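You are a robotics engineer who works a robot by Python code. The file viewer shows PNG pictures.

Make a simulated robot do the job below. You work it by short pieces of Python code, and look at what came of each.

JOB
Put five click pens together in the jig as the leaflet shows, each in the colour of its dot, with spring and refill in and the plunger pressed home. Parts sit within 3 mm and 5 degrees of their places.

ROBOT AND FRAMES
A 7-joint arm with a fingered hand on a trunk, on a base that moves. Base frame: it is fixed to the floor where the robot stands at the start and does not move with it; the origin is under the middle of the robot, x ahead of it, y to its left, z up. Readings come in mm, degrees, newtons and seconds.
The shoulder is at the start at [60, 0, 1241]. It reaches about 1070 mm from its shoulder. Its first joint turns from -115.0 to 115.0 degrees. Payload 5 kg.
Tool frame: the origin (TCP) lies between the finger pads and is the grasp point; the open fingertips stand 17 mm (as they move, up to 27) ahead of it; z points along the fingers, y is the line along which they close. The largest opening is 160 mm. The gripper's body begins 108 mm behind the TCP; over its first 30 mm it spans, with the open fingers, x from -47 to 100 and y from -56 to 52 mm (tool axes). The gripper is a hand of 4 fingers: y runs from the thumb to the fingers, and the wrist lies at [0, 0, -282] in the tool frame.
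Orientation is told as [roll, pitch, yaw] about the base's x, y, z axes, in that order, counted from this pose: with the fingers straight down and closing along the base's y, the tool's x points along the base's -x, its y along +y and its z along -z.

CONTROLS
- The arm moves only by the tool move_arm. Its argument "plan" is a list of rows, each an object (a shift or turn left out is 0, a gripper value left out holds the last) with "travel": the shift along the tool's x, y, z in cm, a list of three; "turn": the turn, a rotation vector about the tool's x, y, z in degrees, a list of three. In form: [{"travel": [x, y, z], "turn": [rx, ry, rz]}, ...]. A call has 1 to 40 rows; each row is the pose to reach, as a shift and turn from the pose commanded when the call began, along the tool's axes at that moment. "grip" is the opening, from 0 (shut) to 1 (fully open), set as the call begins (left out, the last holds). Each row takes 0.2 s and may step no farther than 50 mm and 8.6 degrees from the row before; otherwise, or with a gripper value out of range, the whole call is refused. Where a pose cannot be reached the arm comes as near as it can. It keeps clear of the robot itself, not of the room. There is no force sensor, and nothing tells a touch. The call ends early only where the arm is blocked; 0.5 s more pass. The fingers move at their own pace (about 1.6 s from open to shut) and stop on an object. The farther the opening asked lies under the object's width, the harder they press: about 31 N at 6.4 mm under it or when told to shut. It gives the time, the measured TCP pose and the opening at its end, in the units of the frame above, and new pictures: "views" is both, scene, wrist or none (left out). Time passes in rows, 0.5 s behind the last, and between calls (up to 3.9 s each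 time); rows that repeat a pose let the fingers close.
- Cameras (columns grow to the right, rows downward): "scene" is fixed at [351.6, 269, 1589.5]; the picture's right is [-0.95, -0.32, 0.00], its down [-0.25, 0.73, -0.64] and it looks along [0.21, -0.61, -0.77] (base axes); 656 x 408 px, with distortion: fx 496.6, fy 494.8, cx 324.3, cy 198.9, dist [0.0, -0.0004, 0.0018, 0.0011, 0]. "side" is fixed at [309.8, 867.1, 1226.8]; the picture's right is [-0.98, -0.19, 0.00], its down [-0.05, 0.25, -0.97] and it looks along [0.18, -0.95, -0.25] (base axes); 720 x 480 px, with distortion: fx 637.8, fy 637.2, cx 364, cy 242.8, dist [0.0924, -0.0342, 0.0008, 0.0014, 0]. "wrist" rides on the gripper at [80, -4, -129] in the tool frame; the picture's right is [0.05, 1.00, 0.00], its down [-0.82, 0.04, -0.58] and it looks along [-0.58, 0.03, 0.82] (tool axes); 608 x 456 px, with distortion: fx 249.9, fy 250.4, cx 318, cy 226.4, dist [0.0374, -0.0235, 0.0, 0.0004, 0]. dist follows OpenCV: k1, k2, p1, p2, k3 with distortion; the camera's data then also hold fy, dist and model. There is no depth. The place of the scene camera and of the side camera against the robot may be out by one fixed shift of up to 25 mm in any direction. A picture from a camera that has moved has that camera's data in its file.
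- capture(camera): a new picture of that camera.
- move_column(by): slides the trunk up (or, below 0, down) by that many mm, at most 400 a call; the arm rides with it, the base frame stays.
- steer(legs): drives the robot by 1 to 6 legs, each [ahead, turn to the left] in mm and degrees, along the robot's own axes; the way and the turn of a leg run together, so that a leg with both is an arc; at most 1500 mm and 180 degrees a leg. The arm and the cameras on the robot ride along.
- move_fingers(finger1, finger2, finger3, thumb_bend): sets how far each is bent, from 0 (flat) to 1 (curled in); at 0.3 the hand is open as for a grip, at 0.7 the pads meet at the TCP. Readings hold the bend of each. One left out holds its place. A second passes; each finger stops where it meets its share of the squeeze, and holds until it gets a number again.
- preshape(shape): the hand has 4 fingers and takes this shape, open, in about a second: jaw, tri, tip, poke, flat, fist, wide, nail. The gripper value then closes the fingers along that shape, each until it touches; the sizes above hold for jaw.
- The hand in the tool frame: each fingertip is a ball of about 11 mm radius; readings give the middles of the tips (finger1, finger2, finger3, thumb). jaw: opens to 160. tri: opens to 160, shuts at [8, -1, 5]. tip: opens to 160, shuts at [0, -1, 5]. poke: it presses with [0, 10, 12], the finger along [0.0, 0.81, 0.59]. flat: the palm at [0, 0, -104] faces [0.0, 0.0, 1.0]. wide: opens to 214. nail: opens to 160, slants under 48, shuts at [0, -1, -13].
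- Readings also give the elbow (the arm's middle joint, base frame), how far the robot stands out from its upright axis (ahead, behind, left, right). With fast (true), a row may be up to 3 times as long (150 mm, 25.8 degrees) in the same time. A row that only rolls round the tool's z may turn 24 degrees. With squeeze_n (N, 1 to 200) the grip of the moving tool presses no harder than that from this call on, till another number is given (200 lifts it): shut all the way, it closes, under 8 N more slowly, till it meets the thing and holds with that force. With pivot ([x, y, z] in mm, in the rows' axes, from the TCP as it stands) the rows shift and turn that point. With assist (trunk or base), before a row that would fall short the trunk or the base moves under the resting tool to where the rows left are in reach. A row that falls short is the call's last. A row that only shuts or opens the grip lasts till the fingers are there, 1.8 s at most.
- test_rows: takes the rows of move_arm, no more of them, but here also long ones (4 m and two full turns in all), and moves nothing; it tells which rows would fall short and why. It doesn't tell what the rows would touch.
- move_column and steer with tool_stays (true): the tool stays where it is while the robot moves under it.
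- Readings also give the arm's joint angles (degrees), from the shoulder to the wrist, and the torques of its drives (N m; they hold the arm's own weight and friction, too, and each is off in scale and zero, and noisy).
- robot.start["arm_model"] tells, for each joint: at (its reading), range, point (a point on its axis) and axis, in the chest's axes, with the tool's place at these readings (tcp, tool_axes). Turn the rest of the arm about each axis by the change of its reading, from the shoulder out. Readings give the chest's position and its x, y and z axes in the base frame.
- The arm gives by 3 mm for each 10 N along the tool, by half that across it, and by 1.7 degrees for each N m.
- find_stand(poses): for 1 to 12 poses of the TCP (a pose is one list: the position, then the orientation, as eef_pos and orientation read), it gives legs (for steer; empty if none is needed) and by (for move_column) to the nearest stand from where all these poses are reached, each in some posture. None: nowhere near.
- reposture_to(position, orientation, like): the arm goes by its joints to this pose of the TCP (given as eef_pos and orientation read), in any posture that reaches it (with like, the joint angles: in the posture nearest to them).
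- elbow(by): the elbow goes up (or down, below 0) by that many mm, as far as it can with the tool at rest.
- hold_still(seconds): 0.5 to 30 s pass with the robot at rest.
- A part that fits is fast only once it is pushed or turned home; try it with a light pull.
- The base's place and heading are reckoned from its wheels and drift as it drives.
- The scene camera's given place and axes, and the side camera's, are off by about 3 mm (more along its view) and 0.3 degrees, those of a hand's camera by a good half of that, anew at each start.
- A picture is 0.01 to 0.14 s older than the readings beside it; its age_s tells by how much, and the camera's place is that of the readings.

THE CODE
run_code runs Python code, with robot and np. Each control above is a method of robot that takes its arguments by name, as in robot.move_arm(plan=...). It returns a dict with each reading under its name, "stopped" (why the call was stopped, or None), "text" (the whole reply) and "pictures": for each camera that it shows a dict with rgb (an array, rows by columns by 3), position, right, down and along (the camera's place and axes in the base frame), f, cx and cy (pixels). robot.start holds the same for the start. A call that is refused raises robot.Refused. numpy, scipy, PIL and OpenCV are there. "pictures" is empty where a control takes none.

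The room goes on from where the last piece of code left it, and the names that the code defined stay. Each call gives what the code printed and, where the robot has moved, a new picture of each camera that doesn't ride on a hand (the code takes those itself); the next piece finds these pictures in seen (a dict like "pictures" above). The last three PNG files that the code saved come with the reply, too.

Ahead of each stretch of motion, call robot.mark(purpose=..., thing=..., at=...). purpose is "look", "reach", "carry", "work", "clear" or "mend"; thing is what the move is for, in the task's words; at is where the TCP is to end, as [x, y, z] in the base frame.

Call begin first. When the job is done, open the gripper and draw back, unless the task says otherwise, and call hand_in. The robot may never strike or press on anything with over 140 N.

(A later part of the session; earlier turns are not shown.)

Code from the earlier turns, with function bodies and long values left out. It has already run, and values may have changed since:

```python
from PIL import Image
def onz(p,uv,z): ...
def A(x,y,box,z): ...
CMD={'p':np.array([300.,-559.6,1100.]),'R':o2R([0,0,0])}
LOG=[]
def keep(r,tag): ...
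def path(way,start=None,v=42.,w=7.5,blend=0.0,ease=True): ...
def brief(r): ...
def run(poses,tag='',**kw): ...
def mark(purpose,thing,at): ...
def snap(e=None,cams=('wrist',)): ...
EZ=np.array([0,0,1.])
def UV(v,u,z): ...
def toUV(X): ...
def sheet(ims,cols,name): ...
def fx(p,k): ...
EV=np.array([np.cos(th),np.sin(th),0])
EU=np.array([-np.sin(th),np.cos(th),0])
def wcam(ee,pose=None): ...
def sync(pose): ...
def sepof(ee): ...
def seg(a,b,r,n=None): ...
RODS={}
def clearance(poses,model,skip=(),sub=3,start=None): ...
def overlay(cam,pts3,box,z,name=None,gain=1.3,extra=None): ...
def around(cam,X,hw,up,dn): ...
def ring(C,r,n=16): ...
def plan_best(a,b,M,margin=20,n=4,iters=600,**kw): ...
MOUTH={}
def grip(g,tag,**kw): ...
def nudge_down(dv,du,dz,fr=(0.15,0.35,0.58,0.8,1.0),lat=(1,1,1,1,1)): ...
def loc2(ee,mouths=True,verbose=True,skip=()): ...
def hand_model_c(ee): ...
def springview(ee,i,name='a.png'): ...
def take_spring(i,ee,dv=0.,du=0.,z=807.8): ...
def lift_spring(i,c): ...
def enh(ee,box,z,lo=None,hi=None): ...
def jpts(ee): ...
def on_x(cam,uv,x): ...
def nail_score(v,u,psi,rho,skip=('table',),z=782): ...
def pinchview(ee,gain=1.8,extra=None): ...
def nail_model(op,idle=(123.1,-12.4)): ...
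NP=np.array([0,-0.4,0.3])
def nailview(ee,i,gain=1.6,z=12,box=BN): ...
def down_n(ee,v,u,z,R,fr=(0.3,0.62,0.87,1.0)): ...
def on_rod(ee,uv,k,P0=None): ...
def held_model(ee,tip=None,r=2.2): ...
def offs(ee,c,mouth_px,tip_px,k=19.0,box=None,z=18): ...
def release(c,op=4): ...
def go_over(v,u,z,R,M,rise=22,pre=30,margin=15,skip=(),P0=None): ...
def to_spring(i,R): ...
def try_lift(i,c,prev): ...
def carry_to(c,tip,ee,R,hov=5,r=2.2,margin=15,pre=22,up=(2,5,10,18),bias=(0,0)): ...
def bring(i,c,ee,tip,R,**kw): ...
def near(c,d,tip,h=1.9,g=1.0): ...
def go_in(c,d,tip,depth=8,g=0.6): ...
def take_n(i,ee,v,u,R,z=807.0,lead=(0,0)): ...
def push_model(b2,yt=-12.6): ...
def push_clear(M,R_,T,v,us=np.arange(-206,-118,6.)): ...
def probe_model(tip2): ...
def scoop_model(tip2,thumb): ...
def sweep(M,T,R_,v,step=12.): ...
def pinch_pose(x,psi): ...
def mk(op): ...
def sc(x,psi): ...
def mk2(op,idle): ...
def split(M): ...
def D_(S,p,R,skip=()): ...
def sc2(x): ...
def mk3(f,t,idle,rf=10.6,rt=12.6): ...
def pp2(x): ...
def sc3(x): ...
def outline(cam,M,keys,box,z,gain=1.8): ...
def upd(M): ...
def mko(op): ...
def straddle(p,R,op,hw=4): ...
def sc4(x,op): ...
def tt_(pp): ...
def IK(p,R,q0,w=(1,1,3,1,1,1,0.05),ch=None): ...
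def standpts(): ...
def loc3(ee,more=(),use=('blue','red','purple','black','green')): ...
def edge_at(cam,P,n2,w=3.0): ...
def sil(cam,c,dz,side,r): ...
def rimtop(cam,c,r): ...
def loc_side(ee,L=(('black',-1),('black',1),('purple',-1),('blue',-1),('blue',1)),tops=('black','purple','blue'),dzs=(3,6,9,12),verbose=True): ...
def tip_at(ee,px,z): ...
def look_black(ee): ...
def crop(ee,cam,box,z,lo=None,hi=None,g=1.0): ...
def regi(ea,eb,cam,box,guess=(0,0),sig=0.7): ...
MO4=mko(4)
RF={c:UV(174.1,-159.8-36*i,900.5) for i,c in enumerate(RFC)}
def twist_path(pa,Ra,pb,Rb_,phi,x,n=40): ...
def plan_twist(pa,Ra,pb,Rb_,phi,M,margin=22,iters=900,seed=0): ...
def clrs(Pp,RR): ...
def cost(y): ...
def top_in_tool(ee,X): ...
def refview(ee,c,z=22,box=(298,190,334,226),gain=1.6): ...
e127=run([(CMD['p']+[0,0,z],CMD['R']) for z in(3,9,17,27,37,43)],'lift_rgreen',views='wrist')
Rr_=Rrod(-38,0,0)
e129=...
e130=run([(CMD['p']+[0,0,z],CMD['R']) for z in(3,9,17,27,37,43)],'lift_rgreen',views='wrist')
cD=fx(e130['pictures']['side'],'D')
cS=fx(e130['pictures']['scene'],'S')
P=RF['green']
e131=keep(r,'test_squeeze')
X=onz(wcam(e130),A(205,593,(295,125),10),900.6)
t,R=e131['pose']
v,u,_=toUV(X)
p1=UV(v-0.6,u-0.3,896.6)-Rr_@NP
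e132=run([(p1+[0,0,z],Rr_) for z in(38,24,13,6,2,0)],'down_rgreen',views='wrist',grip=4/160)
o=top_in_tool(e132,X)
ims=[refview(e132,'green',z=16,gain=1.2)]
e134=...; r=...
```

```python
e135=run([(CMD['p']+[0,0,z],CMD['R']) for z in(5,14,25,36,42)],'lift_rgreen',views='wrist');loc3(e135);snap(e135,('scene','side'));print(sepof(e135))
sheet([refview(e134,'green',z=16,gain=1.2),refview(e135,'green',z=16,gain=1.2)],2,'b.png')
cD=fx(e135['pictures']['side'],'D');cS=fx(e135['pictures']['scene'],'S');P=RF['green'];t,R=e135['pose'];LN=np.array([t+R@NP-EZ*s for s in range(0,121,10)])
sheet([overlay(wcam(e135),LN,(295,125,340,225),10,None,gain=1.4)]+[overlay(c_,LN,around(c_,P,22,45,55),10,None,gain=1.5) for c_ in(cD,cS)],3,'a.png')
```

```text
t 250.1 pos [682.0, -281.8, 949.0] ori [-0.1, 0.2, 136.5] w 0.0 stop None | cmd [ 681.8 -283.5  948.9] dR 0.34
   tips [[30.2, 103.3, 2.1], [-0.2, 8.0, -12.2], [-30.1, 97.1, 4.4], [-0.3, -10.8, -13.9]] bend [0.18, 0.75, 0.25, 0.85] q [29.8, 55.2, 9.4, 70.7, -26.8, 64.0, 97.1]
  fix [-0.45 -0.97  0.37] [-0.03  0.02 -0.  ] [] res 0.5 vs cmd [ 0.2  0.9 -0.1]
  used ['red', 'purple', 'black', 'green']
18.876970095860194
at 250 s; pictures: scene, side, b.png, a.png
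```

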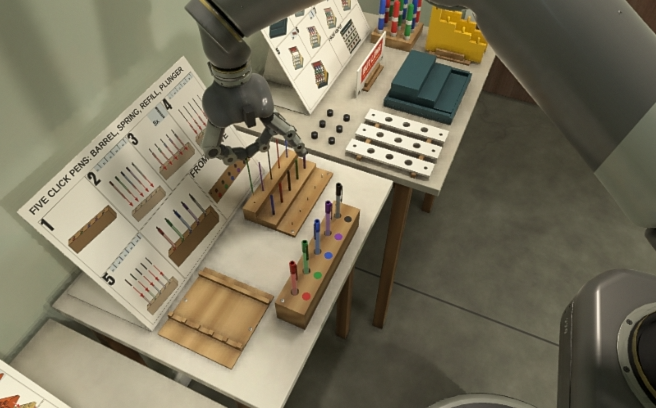

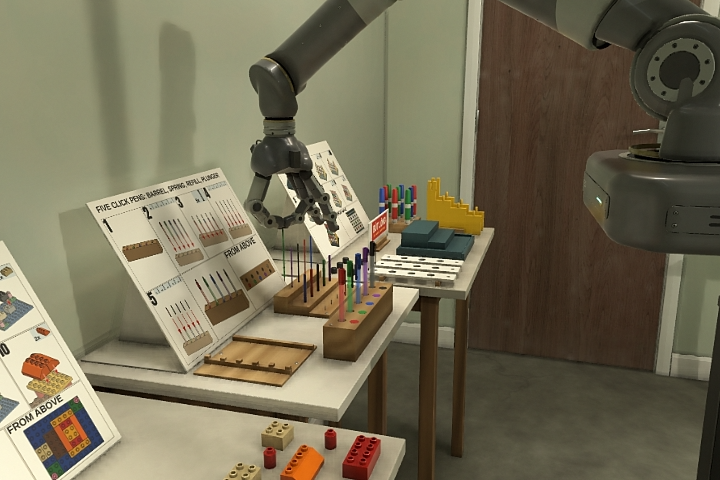

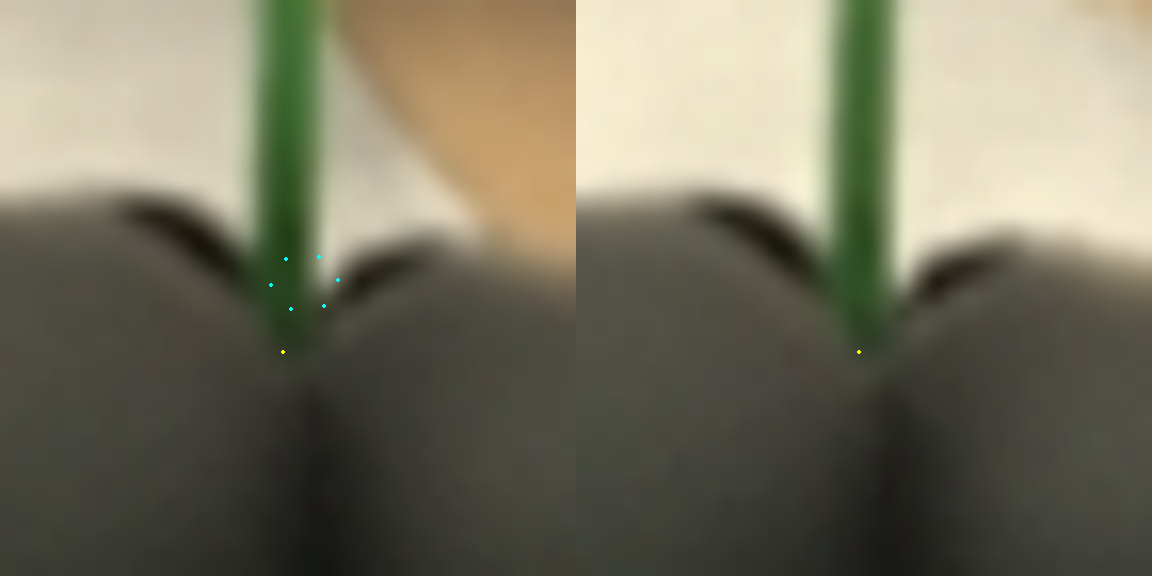

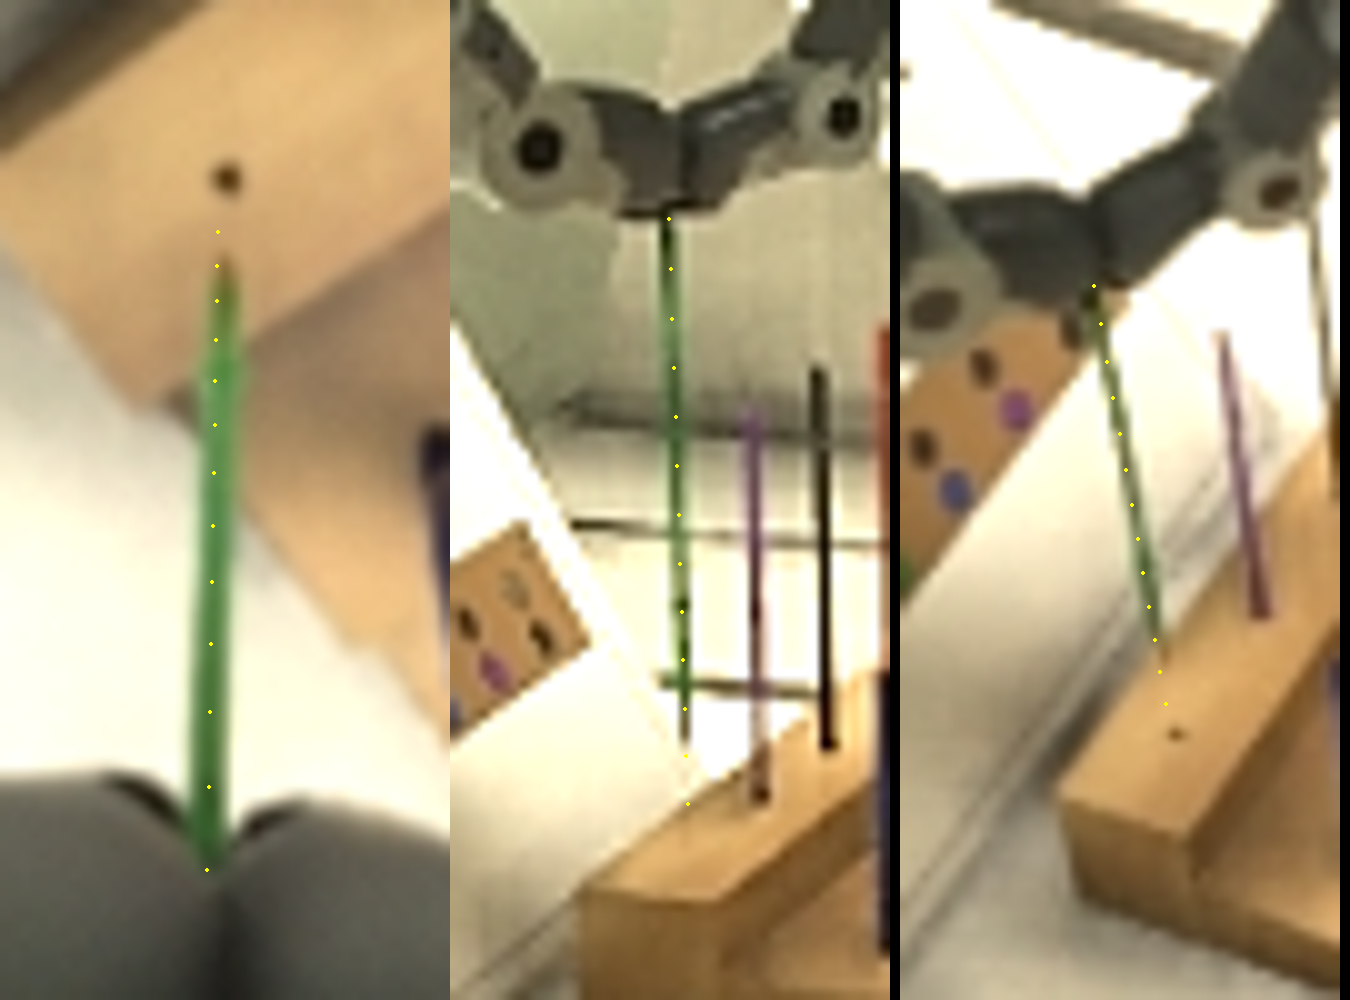

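```python
MR_=upd(mk3((8.0,-12.2),(-10.8,-13.9),(96,4.3)))
def carry_rod(c,tip,R,hov=6,r=1.8,first=14):
    M=dict(MR_);M['part']=np.array(seg(NP,tip-(tip-NP)/np.linalg.norm(tip-NP)*r,r));p1=MOUTH[c]+[0,0,hov]-R@tip
    a=(CMD['p']+[0,0,first],CMD['R']);way=plan_best(a,(p1+[0,0,12],R),M,margin=17,n=2,iters=400)
    ps=path([(a[0],a[1],24)]+way+[(p1+[0,0,4],R,12),(p1,R,6)],v=34);print(len(ps));cl_=clearance(ps[1:-3],M,start=ps[0]);s=tt_(ps+[(p1-[0,0,112],R)]);print(s)
    return ps,cl_,'every row' in s
def tipview(ee,c,tip,box=(302,136,334,168),z=22,gain=1.5,r=0.6):
    t,R=ee['pose'];snap(ee,('scene','side'));LN=np.array([t+R@(tip+(NP-tip)*s) for s in(0,0.1,0.2,0.3)]);RG_=np.r_[ring(MOUTH[c],3.15,14)]
    ims=[overlay(wcam(ee),LN[:2],box,z,None,gain=gain,extra=RG_)]+[overlay(c_,LN,around(c_,MOUTH[c],13,24,8),22,None,gain=1.3,extra=ring(MOUTH[c],4.7,6)) for c_ in(fx(ee['pictures']['side'],'D'),fx(ee['pictures']['scene'],'S'))]
    S=Image.new('RGB',(sum(i.width for i in ims),max(i.height for i in ims)));x=0
    for i in ims:S.paste(i,(x,0));x+=i.width
    S.save('a.png');print('tip',np.round(toUV(t+R@tip)-toUV(MOUTH[c]),2),'sep %.1f'%sepof(ee))
tipR=on_rod(e135,A(226,258,(295,125),10),109);print(np.round(tipR,2));RODS.pop('r_green')
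ps,cl_,ok=carry_rod('green',tipR,Rr_)
if ok and cl_>8:
    e136=run(ps,'hov_green',views='wrist');loc2(e136,skip=('black',));tipview(e136,'green',tipR)
```

```text
[  0.73   0.45 109.29]
  best len 229 clr 17.0 wrist 494
10
  clear: [('part-p_blue', 21.3, 0), ('part-clip_green', 26.8, 5), ('part-b_green', 29.5, 5), ('part-clip_blue', 31.8, 5), ('part-b_blue', 34.5, 5), ('part-r_purple', 37.8, 0)]
every row is in reach
t 252.4 pos [519.7, -149.7, 1042.1] ori [0.0, 0.2, 136.4] w 0.0 stop None | cmd [ 520.8 -151.4 1044.1] dR 0.25
   tips [[30.2, 103.3, 2.1], [-0.2, 8.0, -12.2], [-30.1, 97.1, 4.4], [-0.3, -10.8, -13.9]] bend [0.18, 0.75, 0.25, 0.85] q [30.2, 22.5, 14.2, 114.1, -21.3, 51.4, 108.5]
  used ['d_black', 'm_purple']
  fix [-0.33  0.08  0.14] [-0.04  0.02 -0.  ] [] res 1.7 vs cmd [-1.7  1.4 -0.9]
tip [-1.47  1.07  5.09] sep 18.9
at 252 s; pictures: scene, side, a.png
```

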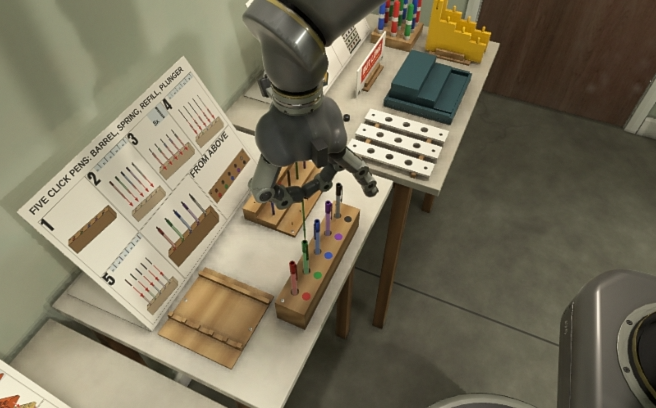

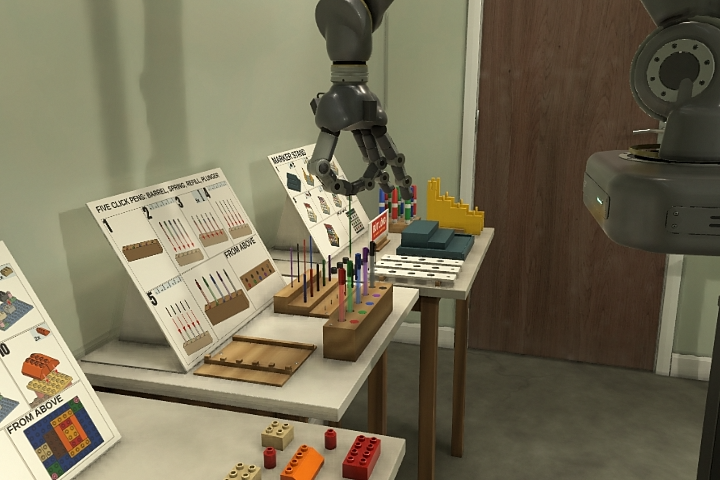

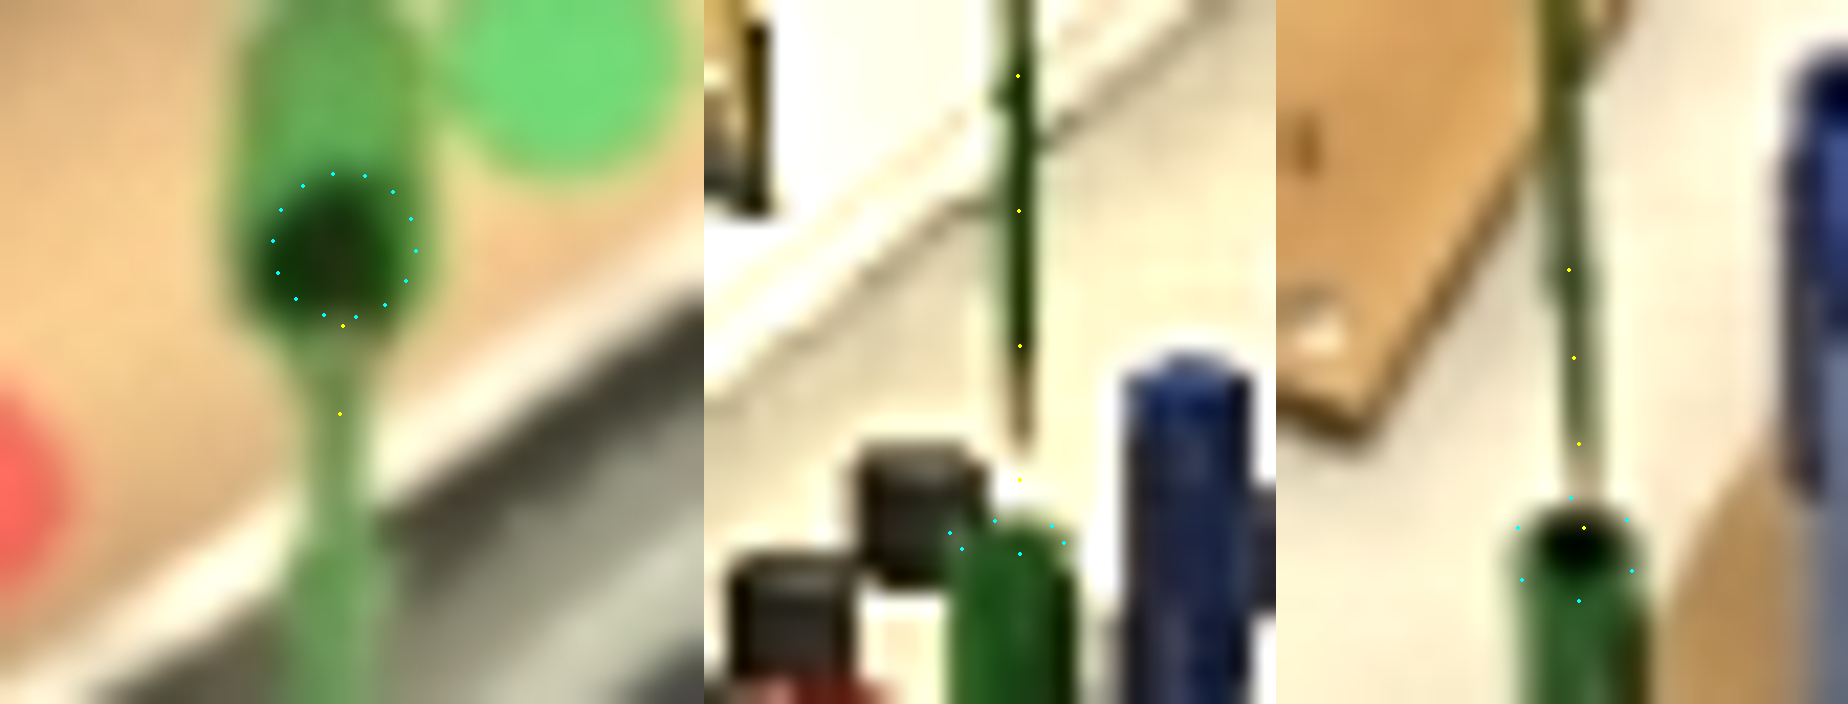

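```python
def insert_rod(ee,c,tip,dv,du,end=5.0,tag='in_'):
    """dv,du: the tip's measured offset from the mouth"""
    t,R=ee['pose'];p0=CMD['p'].copy();h=(t+R@tip)[2]-MOUTH[c][2];H=(t+R@NP)[2]-MOUTH[c][2]-end
    c0=-dv*EV-du*EU;c1=c0+(R@(tip-NP))*[1,1,0]
    zs=[h*0.4,h*0.85,h+4,h+14];n=int(np.ceil((H-zs[-1]-12)/20));zs+=list(np.linspace(zs[-1],H-12,n+1)[1:])+[H-4,H]
    ps=[(p0+(c0 if z<h+5 else c0+(c1-c0)*(z-h)/(H-h))*(0.7 if k==0 else 1)-EZ*z,CMD['R']) for k,z in enumerate(zs)]
    e_=run(ps,tag+c,views='wrist');t,R=loc2(e_,skip=(c,'black'));print('nails',np.round(toUV(t+R@NP)-toUV(MOUTH[c]),2),'sep %.1f'%sepof(e_));return e_
def barrelview(es,c,name='a.png'):
    ims=[]
    for ee in es:
        snap(ee,('side',)) if ee is es[-1] else None
        ims.append(overlay(wcam(ee),None,(296,135,340,225),10,None,gain=1.6,extra=ring(MOUTH[c],4.7,10)))
    c_=fx(es[-1]['pictures']['side'],'D');ims.append(overlay(c_,None,around(c_,MOUTH[c],22,22,68),10,None,gain=1.6));sheet(ims,len(ims),name)
e137=insert_rod(e136,'green',tipR,-0.9,0.1);barrelview([e137],'green')
```

```text
t 254.8 pos [522.1, -151.7, 934.0] ori [0.0, 0.1, 136.5] w 0.0 stop None | cmd [ 521.9 -153.   935. ] dR 0.27
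   tips [[30.2, 103.3, 2.1], [-0.2, 8.0, -12.2], [-30.1, 97.1, 4.4], [0.4, -9.7, -13.9]] bend [0.18, 0.75, 0.25, 0.85] q [27.7, 34.9, 11.4, 114.9, -21.9, 36.2, 116.6]
  used ['d_purple', 'd_black', 'm_blue', 'm_purple']
  fix [-0.04  0.17 -0.37] [-0.13  0.05 -0.02] [] res 3.5 vs cmd [ 0.3  1.9 -1.3]
nails [1.43 1.46 4.59] sep 17.8
at 255 s; pictures: scene, side, a.png
```

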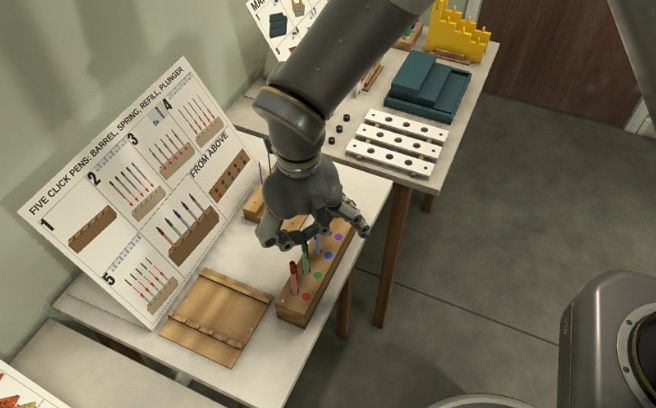

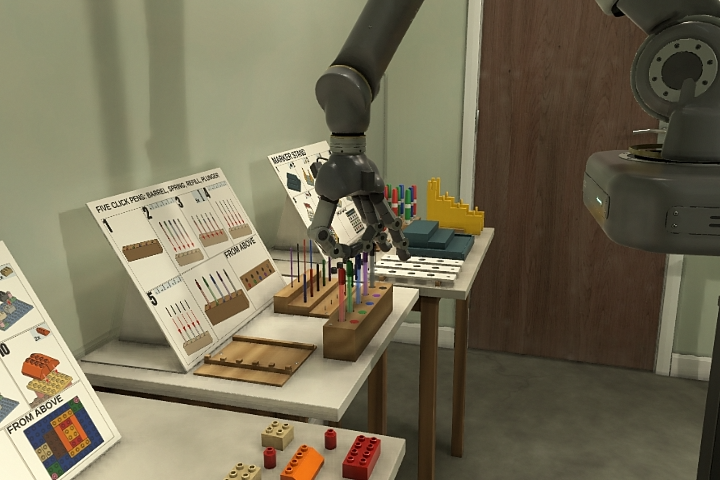

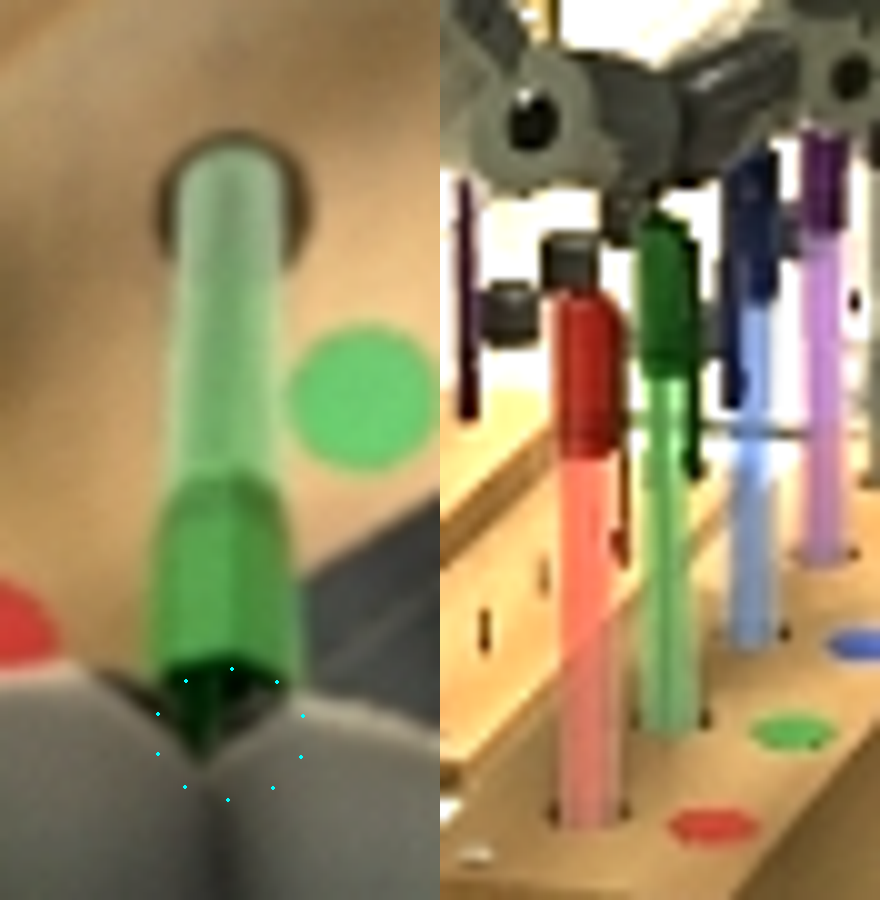

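```python
def let_go(c,what,tag):
    mark('clear',c+' '+what,CMD['p']+[0,0,15]);ee=grip(4/160,tag,views='wrist');loc2(ee,skip=(c,'black'),verbose=False);return ee
e138=let_go('green','refill','rel_rgreen');barrelview([e137,e138],'green');RF.pop('green')
```

```text
t 256.1 pos [522.0, -151.9, 934.1] ori [0.0, 0.1, 136.5] w 4.0 stop None | cmd [ 521.9 -153.   935. ] dR 0.27
   tips [[29.5, 118.0, -9.0], [-0.2, 13.9, -11.6], [-29.6, 116.6, -8.3], [-0.6, -14.6, -14.7]] bend [0.07, 0.73, 0.08, 0.86] q [27.7, 34.9, 11.4, 115.0, -21.9, 36.2, 116.6]
at 256 s; pictures: scene, side, a.png
```

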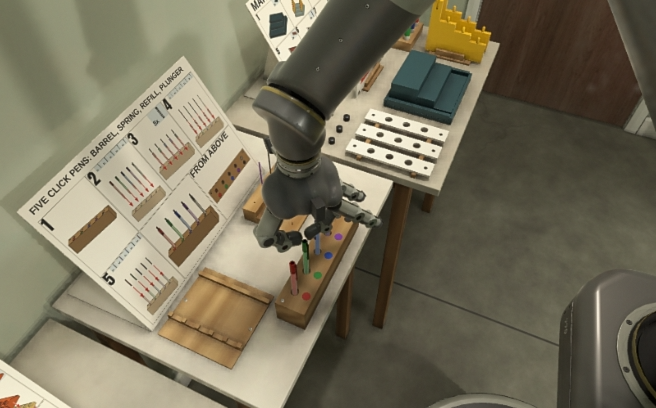

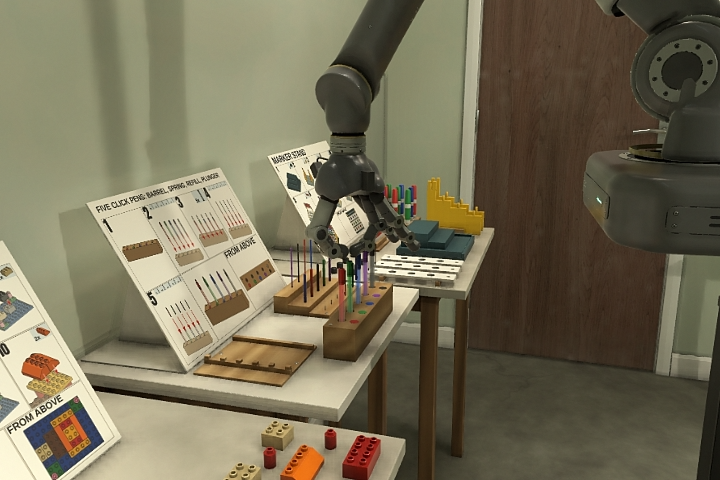

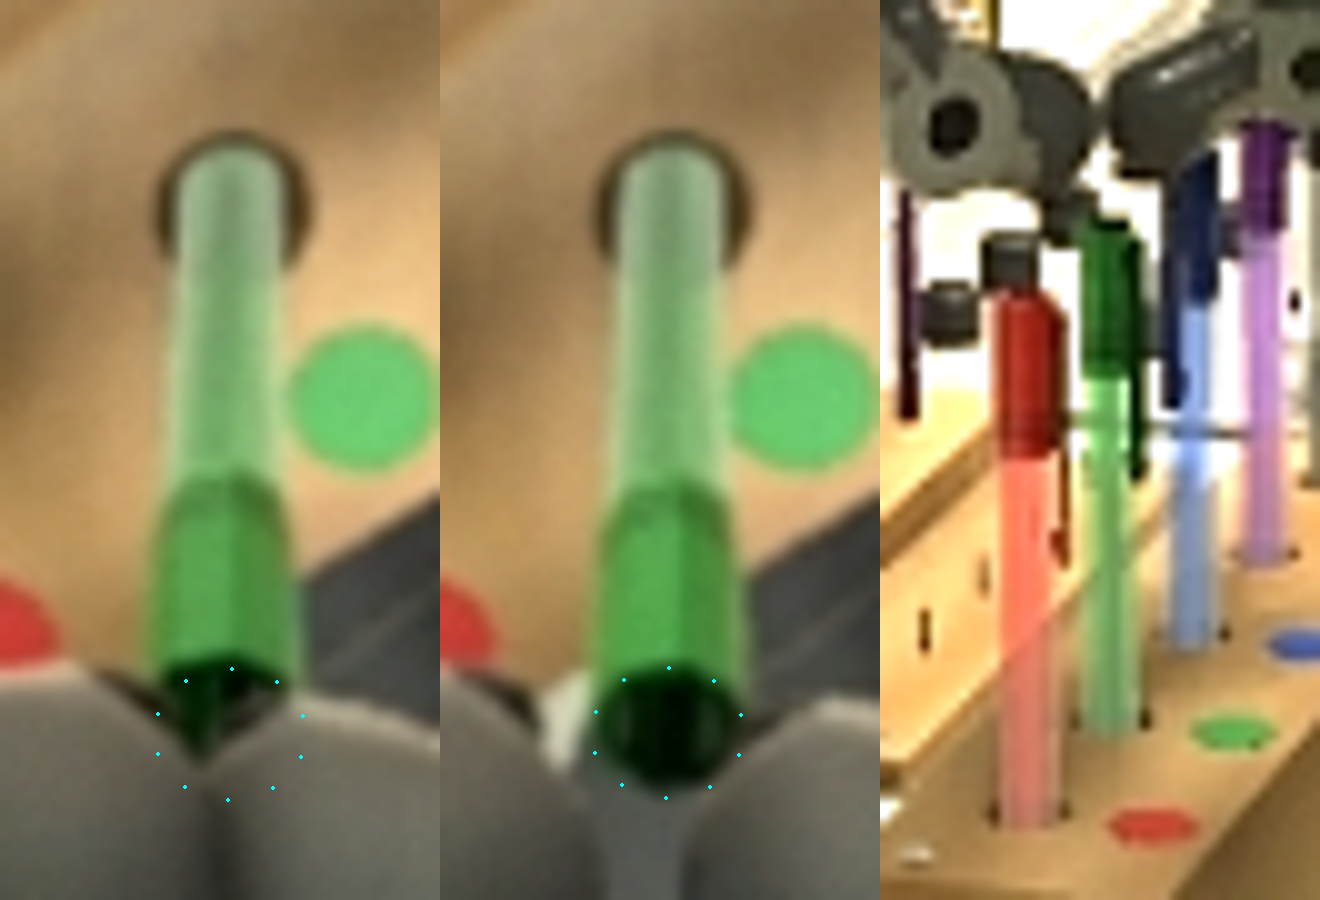

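```python
sheet([crop(e,'wrist',(304,144,334,190),20,90,175) for e in(e137,e138)]+[crop(e,'side',(336,272,366,318),20,50,210) for e in(snap(e137,()),e138) if 'side' in e['pictures']]+[crop(e136,'side',(336,272,366,318),20,50,210)],4,'a.png')
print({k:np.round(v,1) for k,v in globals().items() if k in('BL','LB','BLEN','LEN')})
```

```text
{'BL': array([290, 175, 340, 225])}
at 256 s; pictures: none, as the robot has not moved
```

View /tmp/a.png

```text
The path /tmp/a.png does not exist. Please provide a valid path.
```

```python
import os;print(os.getcwd())
ims=[crop(e,'wrist',(306,144,330,190),20,90,175) for e in(e137,e138)]+[crop(e,'side',(339,272,363,318),20,50,210) for e in(e137,e138)]
sheet(ims,4,'d.png')
```

```text
/workdir/runs/start0
at 256 s; pictures: d.png
```

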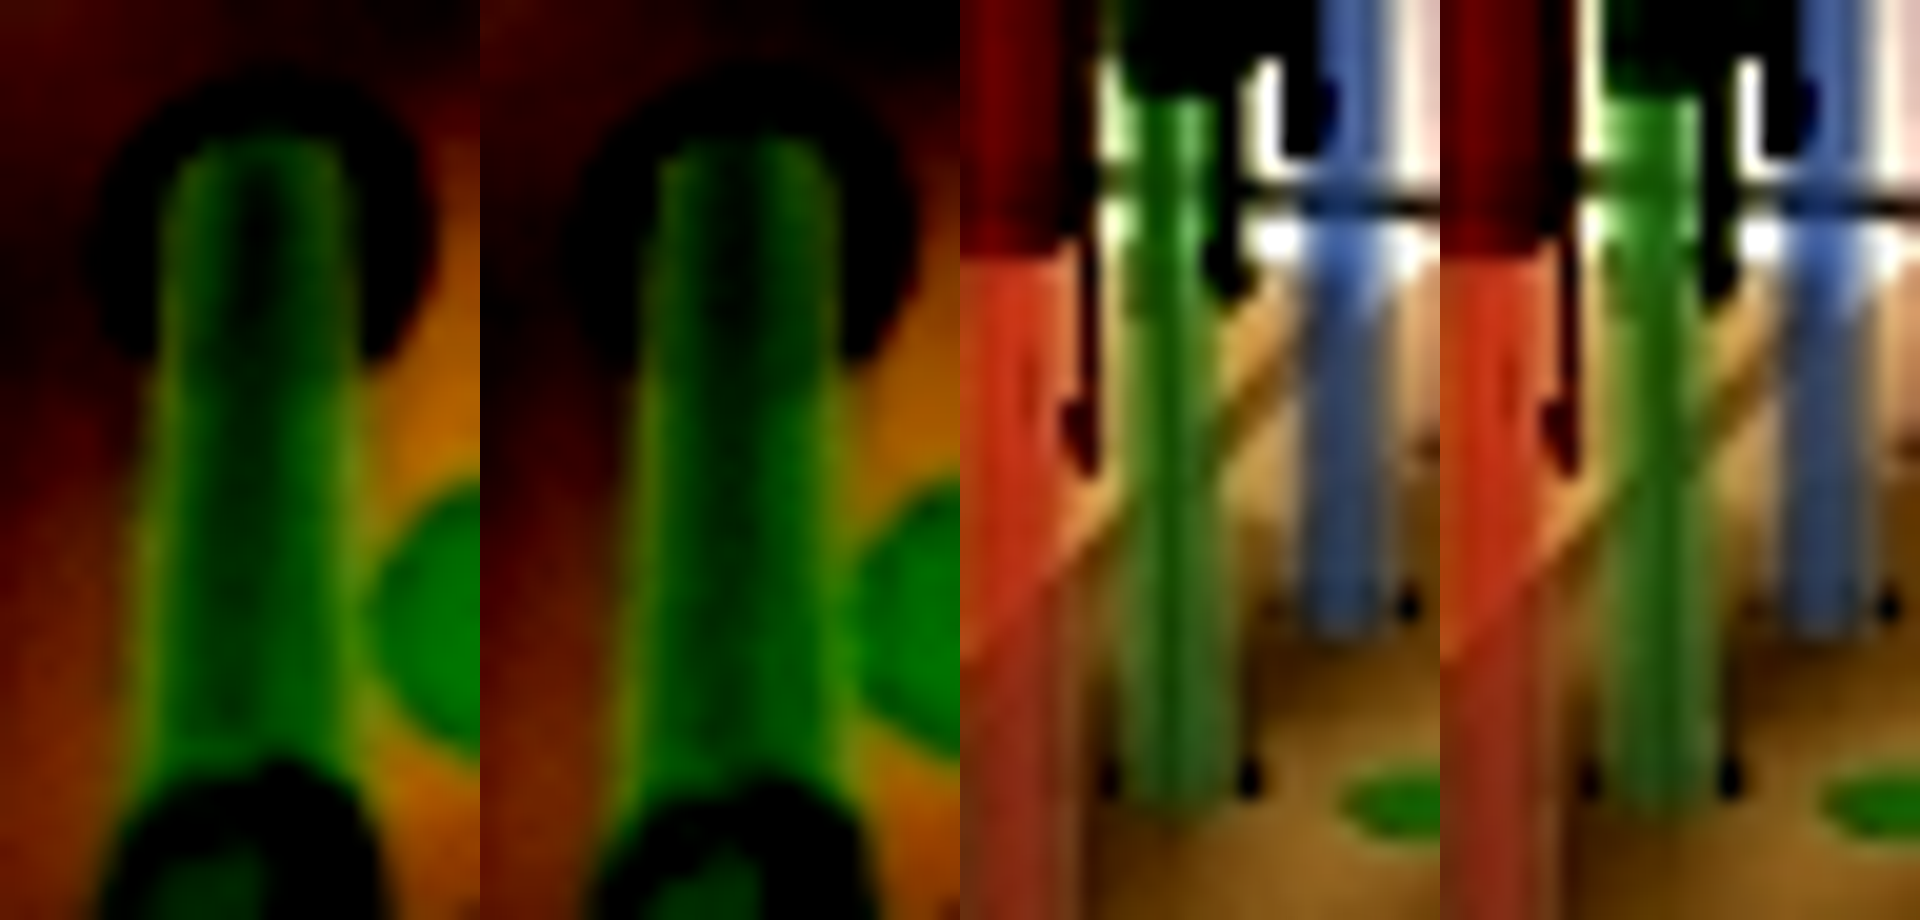

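```python
def reach_top(X,depth,R,key,tag,rise=14,M=None,lead=(0,0,0)):
    M=M or MO4;p0=CMD['p'];p1=X-[0,0,depth]-R@NP+lead[0]*EV+lead[1]*EU+lead[2]*EZ;a=(p0+[0,0,rise],CMD['R'])
    way=plan_best(a,(p1+[0,0,depth+20],R),M,margin=16,n=2,iters=400)
    ps=path([(a[0],a[1],14)]+way+[(p1+[0,0,7],R,12),(p1,R,4.5)],v=36);cl_=clearance(ps[1:],M,start=ps[0],skip=(key,));s=tt_(ps);print(len(ps),s)
    if cl_>5 and 'every row' in s:
        ee=run(ps,tag,views='wrist');loc3(ee);o=top_in_tool(ee,X);print('top in tool',np.round(o,2));return ee,o
def topview(ee,X,r=1.3,z=16,box=(298,190,334,226),gain=1.3):
    t,R=ee['pose'];return overlay(wcam(ee),np.array([t+R@NP]),box,z,None,gain=gain,extra=ring(X,r,6))
def shut(tag,sq=18,n=5):
    r=robot.move_arm(plan=[{"travel":[0,0,0],"turn":[0,0,0]}]*n,grip=0,squeeze_n=sq,views='wrist');e_=keep(r,tag);brief(r);loc3(e_);print('sep %.1f'%sepof(e_));return e_
print({c:np.round(toUV(X),1) for c,X in RF.items()})
for c in RF:RF[c]=RF[c]+[0,0,0.1]-0.2*EU
sync(e138['pose'][:1]+(Rr_,));mark('reach','purple refill',RF['purple']-[0,0,4])
e139,o=reach_top(RF['purple'],4.0,Rr_,'r_purple','down_rpurple');topview(e139,RF['purple']).save('a.png')
```

```text
{'purple': array([ 174.1, -195.8,  900.5]), 'black': array([ 174.1, -231.8,  900.5]), 'red': array([ 174.1, -267.8,  900.5]), 'blue': array([ 174.1, -303.8,  900.5])}
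  best len 232 clr 16.6 wrist 486
  clear: [('f2-r_black', 12.7, 10), ('f3-clip_black', 14.3, 3), ('f2-clip_green', 14.5, 0), ('f2-b_green', 15.1, 0), ('f3-b_black', 15.6, 3), ('th-clip_green', 16.6, 0)]
12 every row is in reach
t 259.9 pos [678.9, -321.0, 898.2] ori [0.0, 0.1, 136.5] w 4.0 stop None | cmd [ 678.7 -320.2  896.9] dR 0.27
   tips [[30.1, 124.6, -14.1], [-0.2, 13.9, -11.6], [-29.4, 123.5, -13.4], [-0.6, -14.6, -14.7]] bend [0.01, 0.73, 0.01, 0.85] q [32.4, 62.0, 9.2, 65.5, -27.0, 62.2, 94.7]
  fix [-0.73 -0.5   0.47] [0.02 0.07 0.09] [] res 3.0 vs cmd [ 0.2 -1.2  1.9]
  used ['s0', 'blue', 'purple', 'black', 'green']
top in tool [-0.89 -0.82 -2.06]
at 260 s; pictures: scene, side, a.png
```

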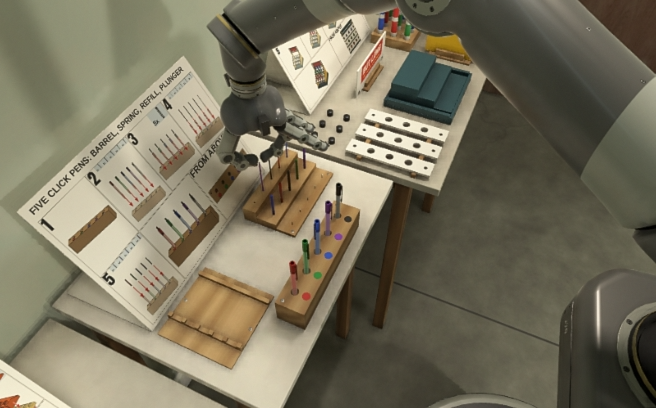

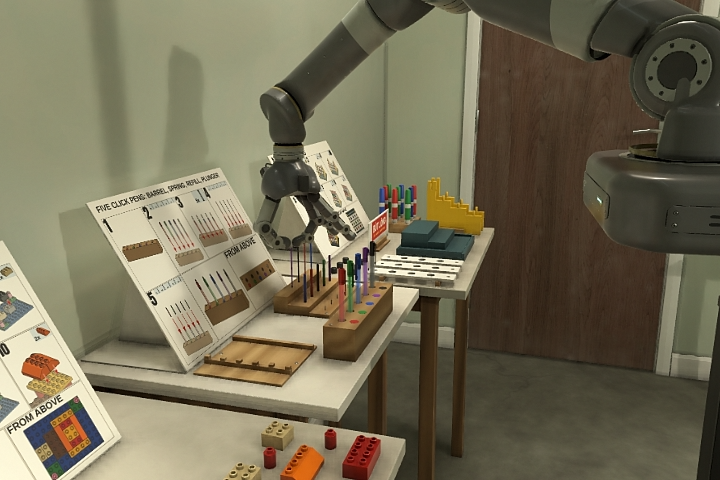

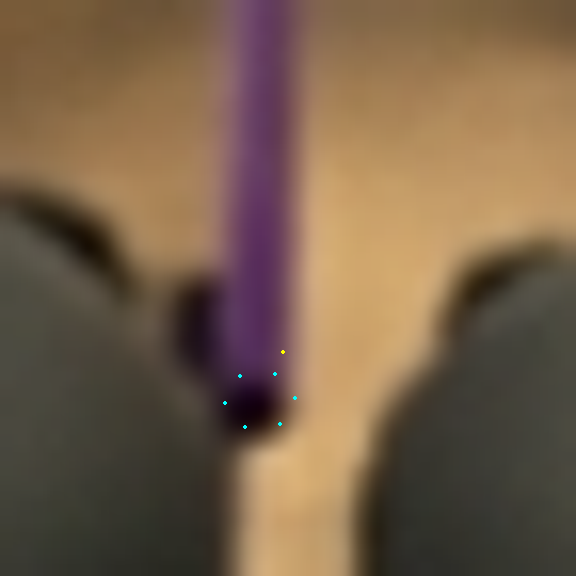

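```python
def nudge_tool(d,tag,X):
    ee=run([(CMD['p']+CMD['R']@np.array(d)*f,CMD['R']) for f in(0.6,1)],tag,views='wrist');loc3(ee);o=top_in_tool(ee,X);print('top in tool',np.round(o,2));return ee,o
BS=toUV(e139['pose'][0])-toUV(e139['cmd'][0])
X=onz(wcam(e139),A(248,408,(298,190),16),900.6);RF['purple']=X;o=top_in_tool(e139,X);print(np.round(o,2))
e140,o=nudge_tool([o[0],o[1],4.0+o[2]],'fix_rpurple',X);ims=[topview(e140,X)]
if abs(o[0])<1.4 and abs(o[1])<1.5 and -4.9<o[2]<-3.3:
    e141=shut('close_rpurple');ims.append(topview(e141,X))
sheet(ims,2,'a.png')
```

```text
[-1.25 -1.25 -2.06]
t 260.5 pos [680.3, -318.0, 894.9] ori [0.0, 0.1, 136.5] w 4.0 stop None | cmd [ 678.6 -318.4  895. ] dR 0.27
   tips [[30.1, 124.6, -14.1], [-0.2, 13.9, -11.6], [-29.4, 123.5, -13.4], [-0.6, -14.6, -14.7]] bend [0.01, 0.73, 0.01, 0.85] q [32.3, 62.0, 9.2, 65.7, -26.9, 61.9, 95.0]
  fix [-0.49 -0.57  0.62] [0.01 0.06 0.07] [] res 2.9 vs cmd [ 0.7 -1.   2. ]
  used ['s0', 'blue', 'purple', 'green']
top in tool [-0.27  0.43 -3.91]
t 262.0 pos [680.3, -318.3, 895.1] ori [-0.1, 0.2, 136.5] w 0.0 stop None | cmd [ 678.6 -318.4  895. ] dR 0.34
   tips [[29.7, 108.5, -1.7], [-0.3, 8.0, -12.3], [-30.4, 106.0, -0.5], [0.4, -11.1, -14.4]] bend [0.15, 0.75, 0.17, 0.85] q [32.3, 62.1, 9.2, 65.6, -26.9, 61.9, 94.9]
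  fix [-0.29 -0.64  0.58] [-0.01  0.01  0.01] [] res 0.8 vs cmd [ 1.  -1.4  2.2]
  used ['blue', 'purple', 'black', 'green']
sep 19.2
at 262 s; pictures: scene, side, a.png
```

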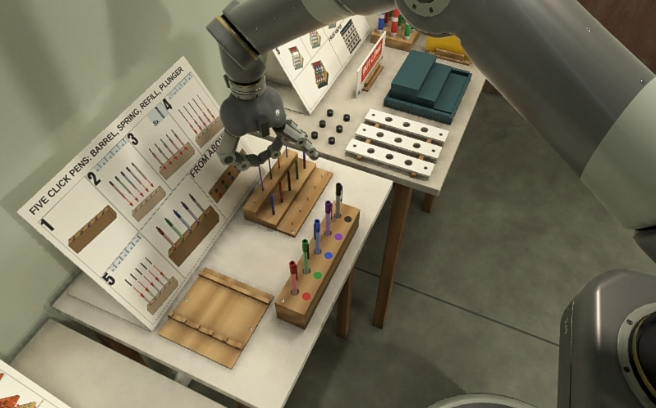

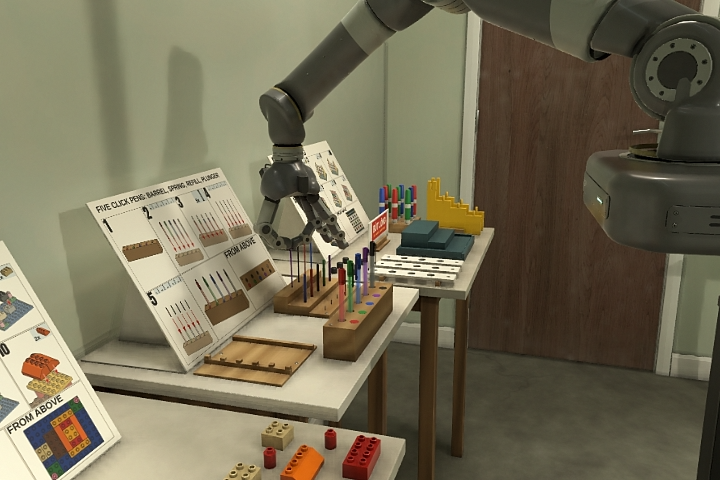

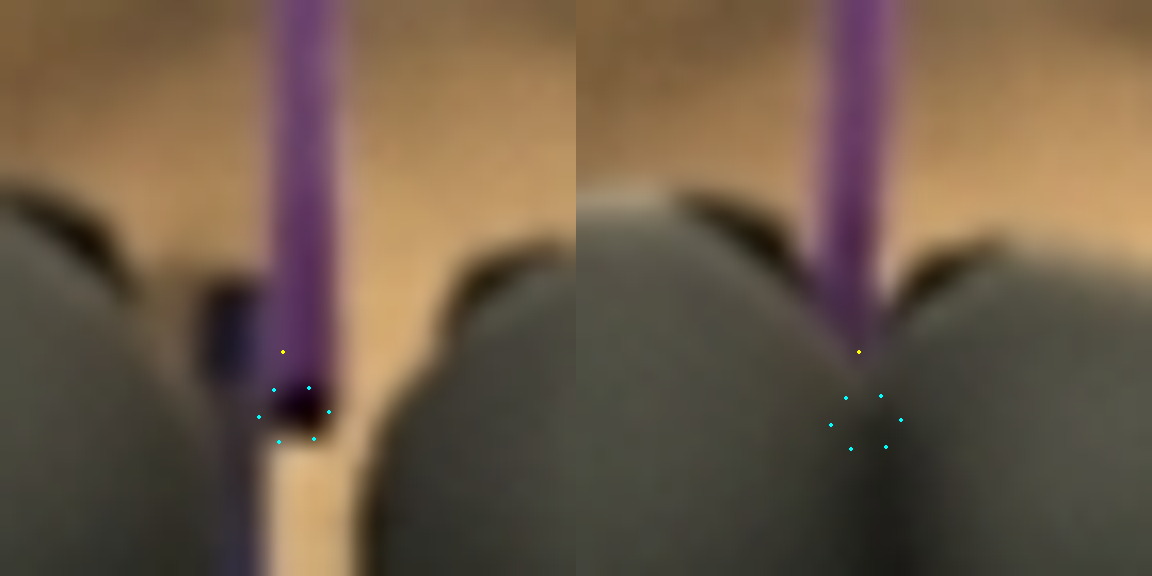

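```python
def hang_tip(ee,hole,L=108.0):
    t,R=ee['pose'];d=R.T@(hole-t)-NP;return NP+d/np.linalg.norm(d)*L
def carry_rod(c,tip,R,hov=6,r=1.8,ups=(3,10,21,36),bias=(0,0,0)):
    M=dict(MR_);M['part']=np.array(seg(NP,tip-(tip-NP)/np.linalg.norm(tip-NP)*r,r));p1=MOUTH[c]+[0,0,hov]-R@tip-bias[0]*EV-bias[1]*EU-bias[2]*EZ
    ps0=[(CMD['p']+[0,0,z],CMD['R']) for z in ups];a=(ps0[-1][0]+[0,0,22],CMD['R']);way=plan_best(a,(p1+[0,0,12],R),M,margin=17,n=2,iters=400)
    ps=ps0+path([(a[0],a[1],30)]+way+[(p1+[0,0,4],R,12),(p1,R,6)],v=34,start=ps0[-1]);print(len(ps));n=len(ups);cl_=clearance(ps[n+1:-3],M,start=ps[n]);s=tt_(ps+[(p1-[0,0,np.linalg.norm(tip)],R)]);print(s)
    return ps,cl_,'every row' in s
BH=np.array([-2.0,-0.5,0.4])
tipR=hang_tip(e141,UV(174.1,-195.9,816.5));print(np.round(tipR,2));RODS.pop('r_purple');RF.pop('purple')
ps,cl_,ok=carry_rod('purple',tipR,Rr_,bias=BH)
if ok and cl_>8:
    mark('carry','purple refill',MOUTH['purple']+[0,0,5])
    e142=run(ps,'hov_purple',views='wrist');loc2(e142,skip=('black',));tipview(e142,'purple',tipR)
```

```text
[ -0.94   0.63 108.29]
  best len 209 clr 16.8 wrist 524
14
  clear: [('part-p_red', 17.2, 1), ('part-p_blue', 20.3, 1), ('part-clip_purple', 25.8, 5), ('part-st3', 26.8, 0), ('part-b_purple', 28.4, 5), ('part-r_black', 37.1, 0)]
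every row is in reach
t 265.2 pos [514.9, -243.4, 1043.6] ori [-0.1, 0.2, 136.5] w 0.0 stop None | cmd [ 514.6 -243.6 1042.9] dR 0.34
   tips [[30.9, 95.1, 5.2], [-0.3, 8.0, -12.3], [-30.1, 95.2, 3.6], [0.4, -11.1, -14.4]] bend [0.27, 0.75, 0.27, 0.85] q [38.7, 26.3, 12.7, 107.9, -22.1, 54.3, 97.1]
  used []
  fix [0. 0. 0.] [0. 0. 0.] [] res 0 vs cmd [0.6 0.2 1. ]
tip [2.86 0.59 6.62] sep 19.2
at 265 s; pictures: scene, side, a.png
```

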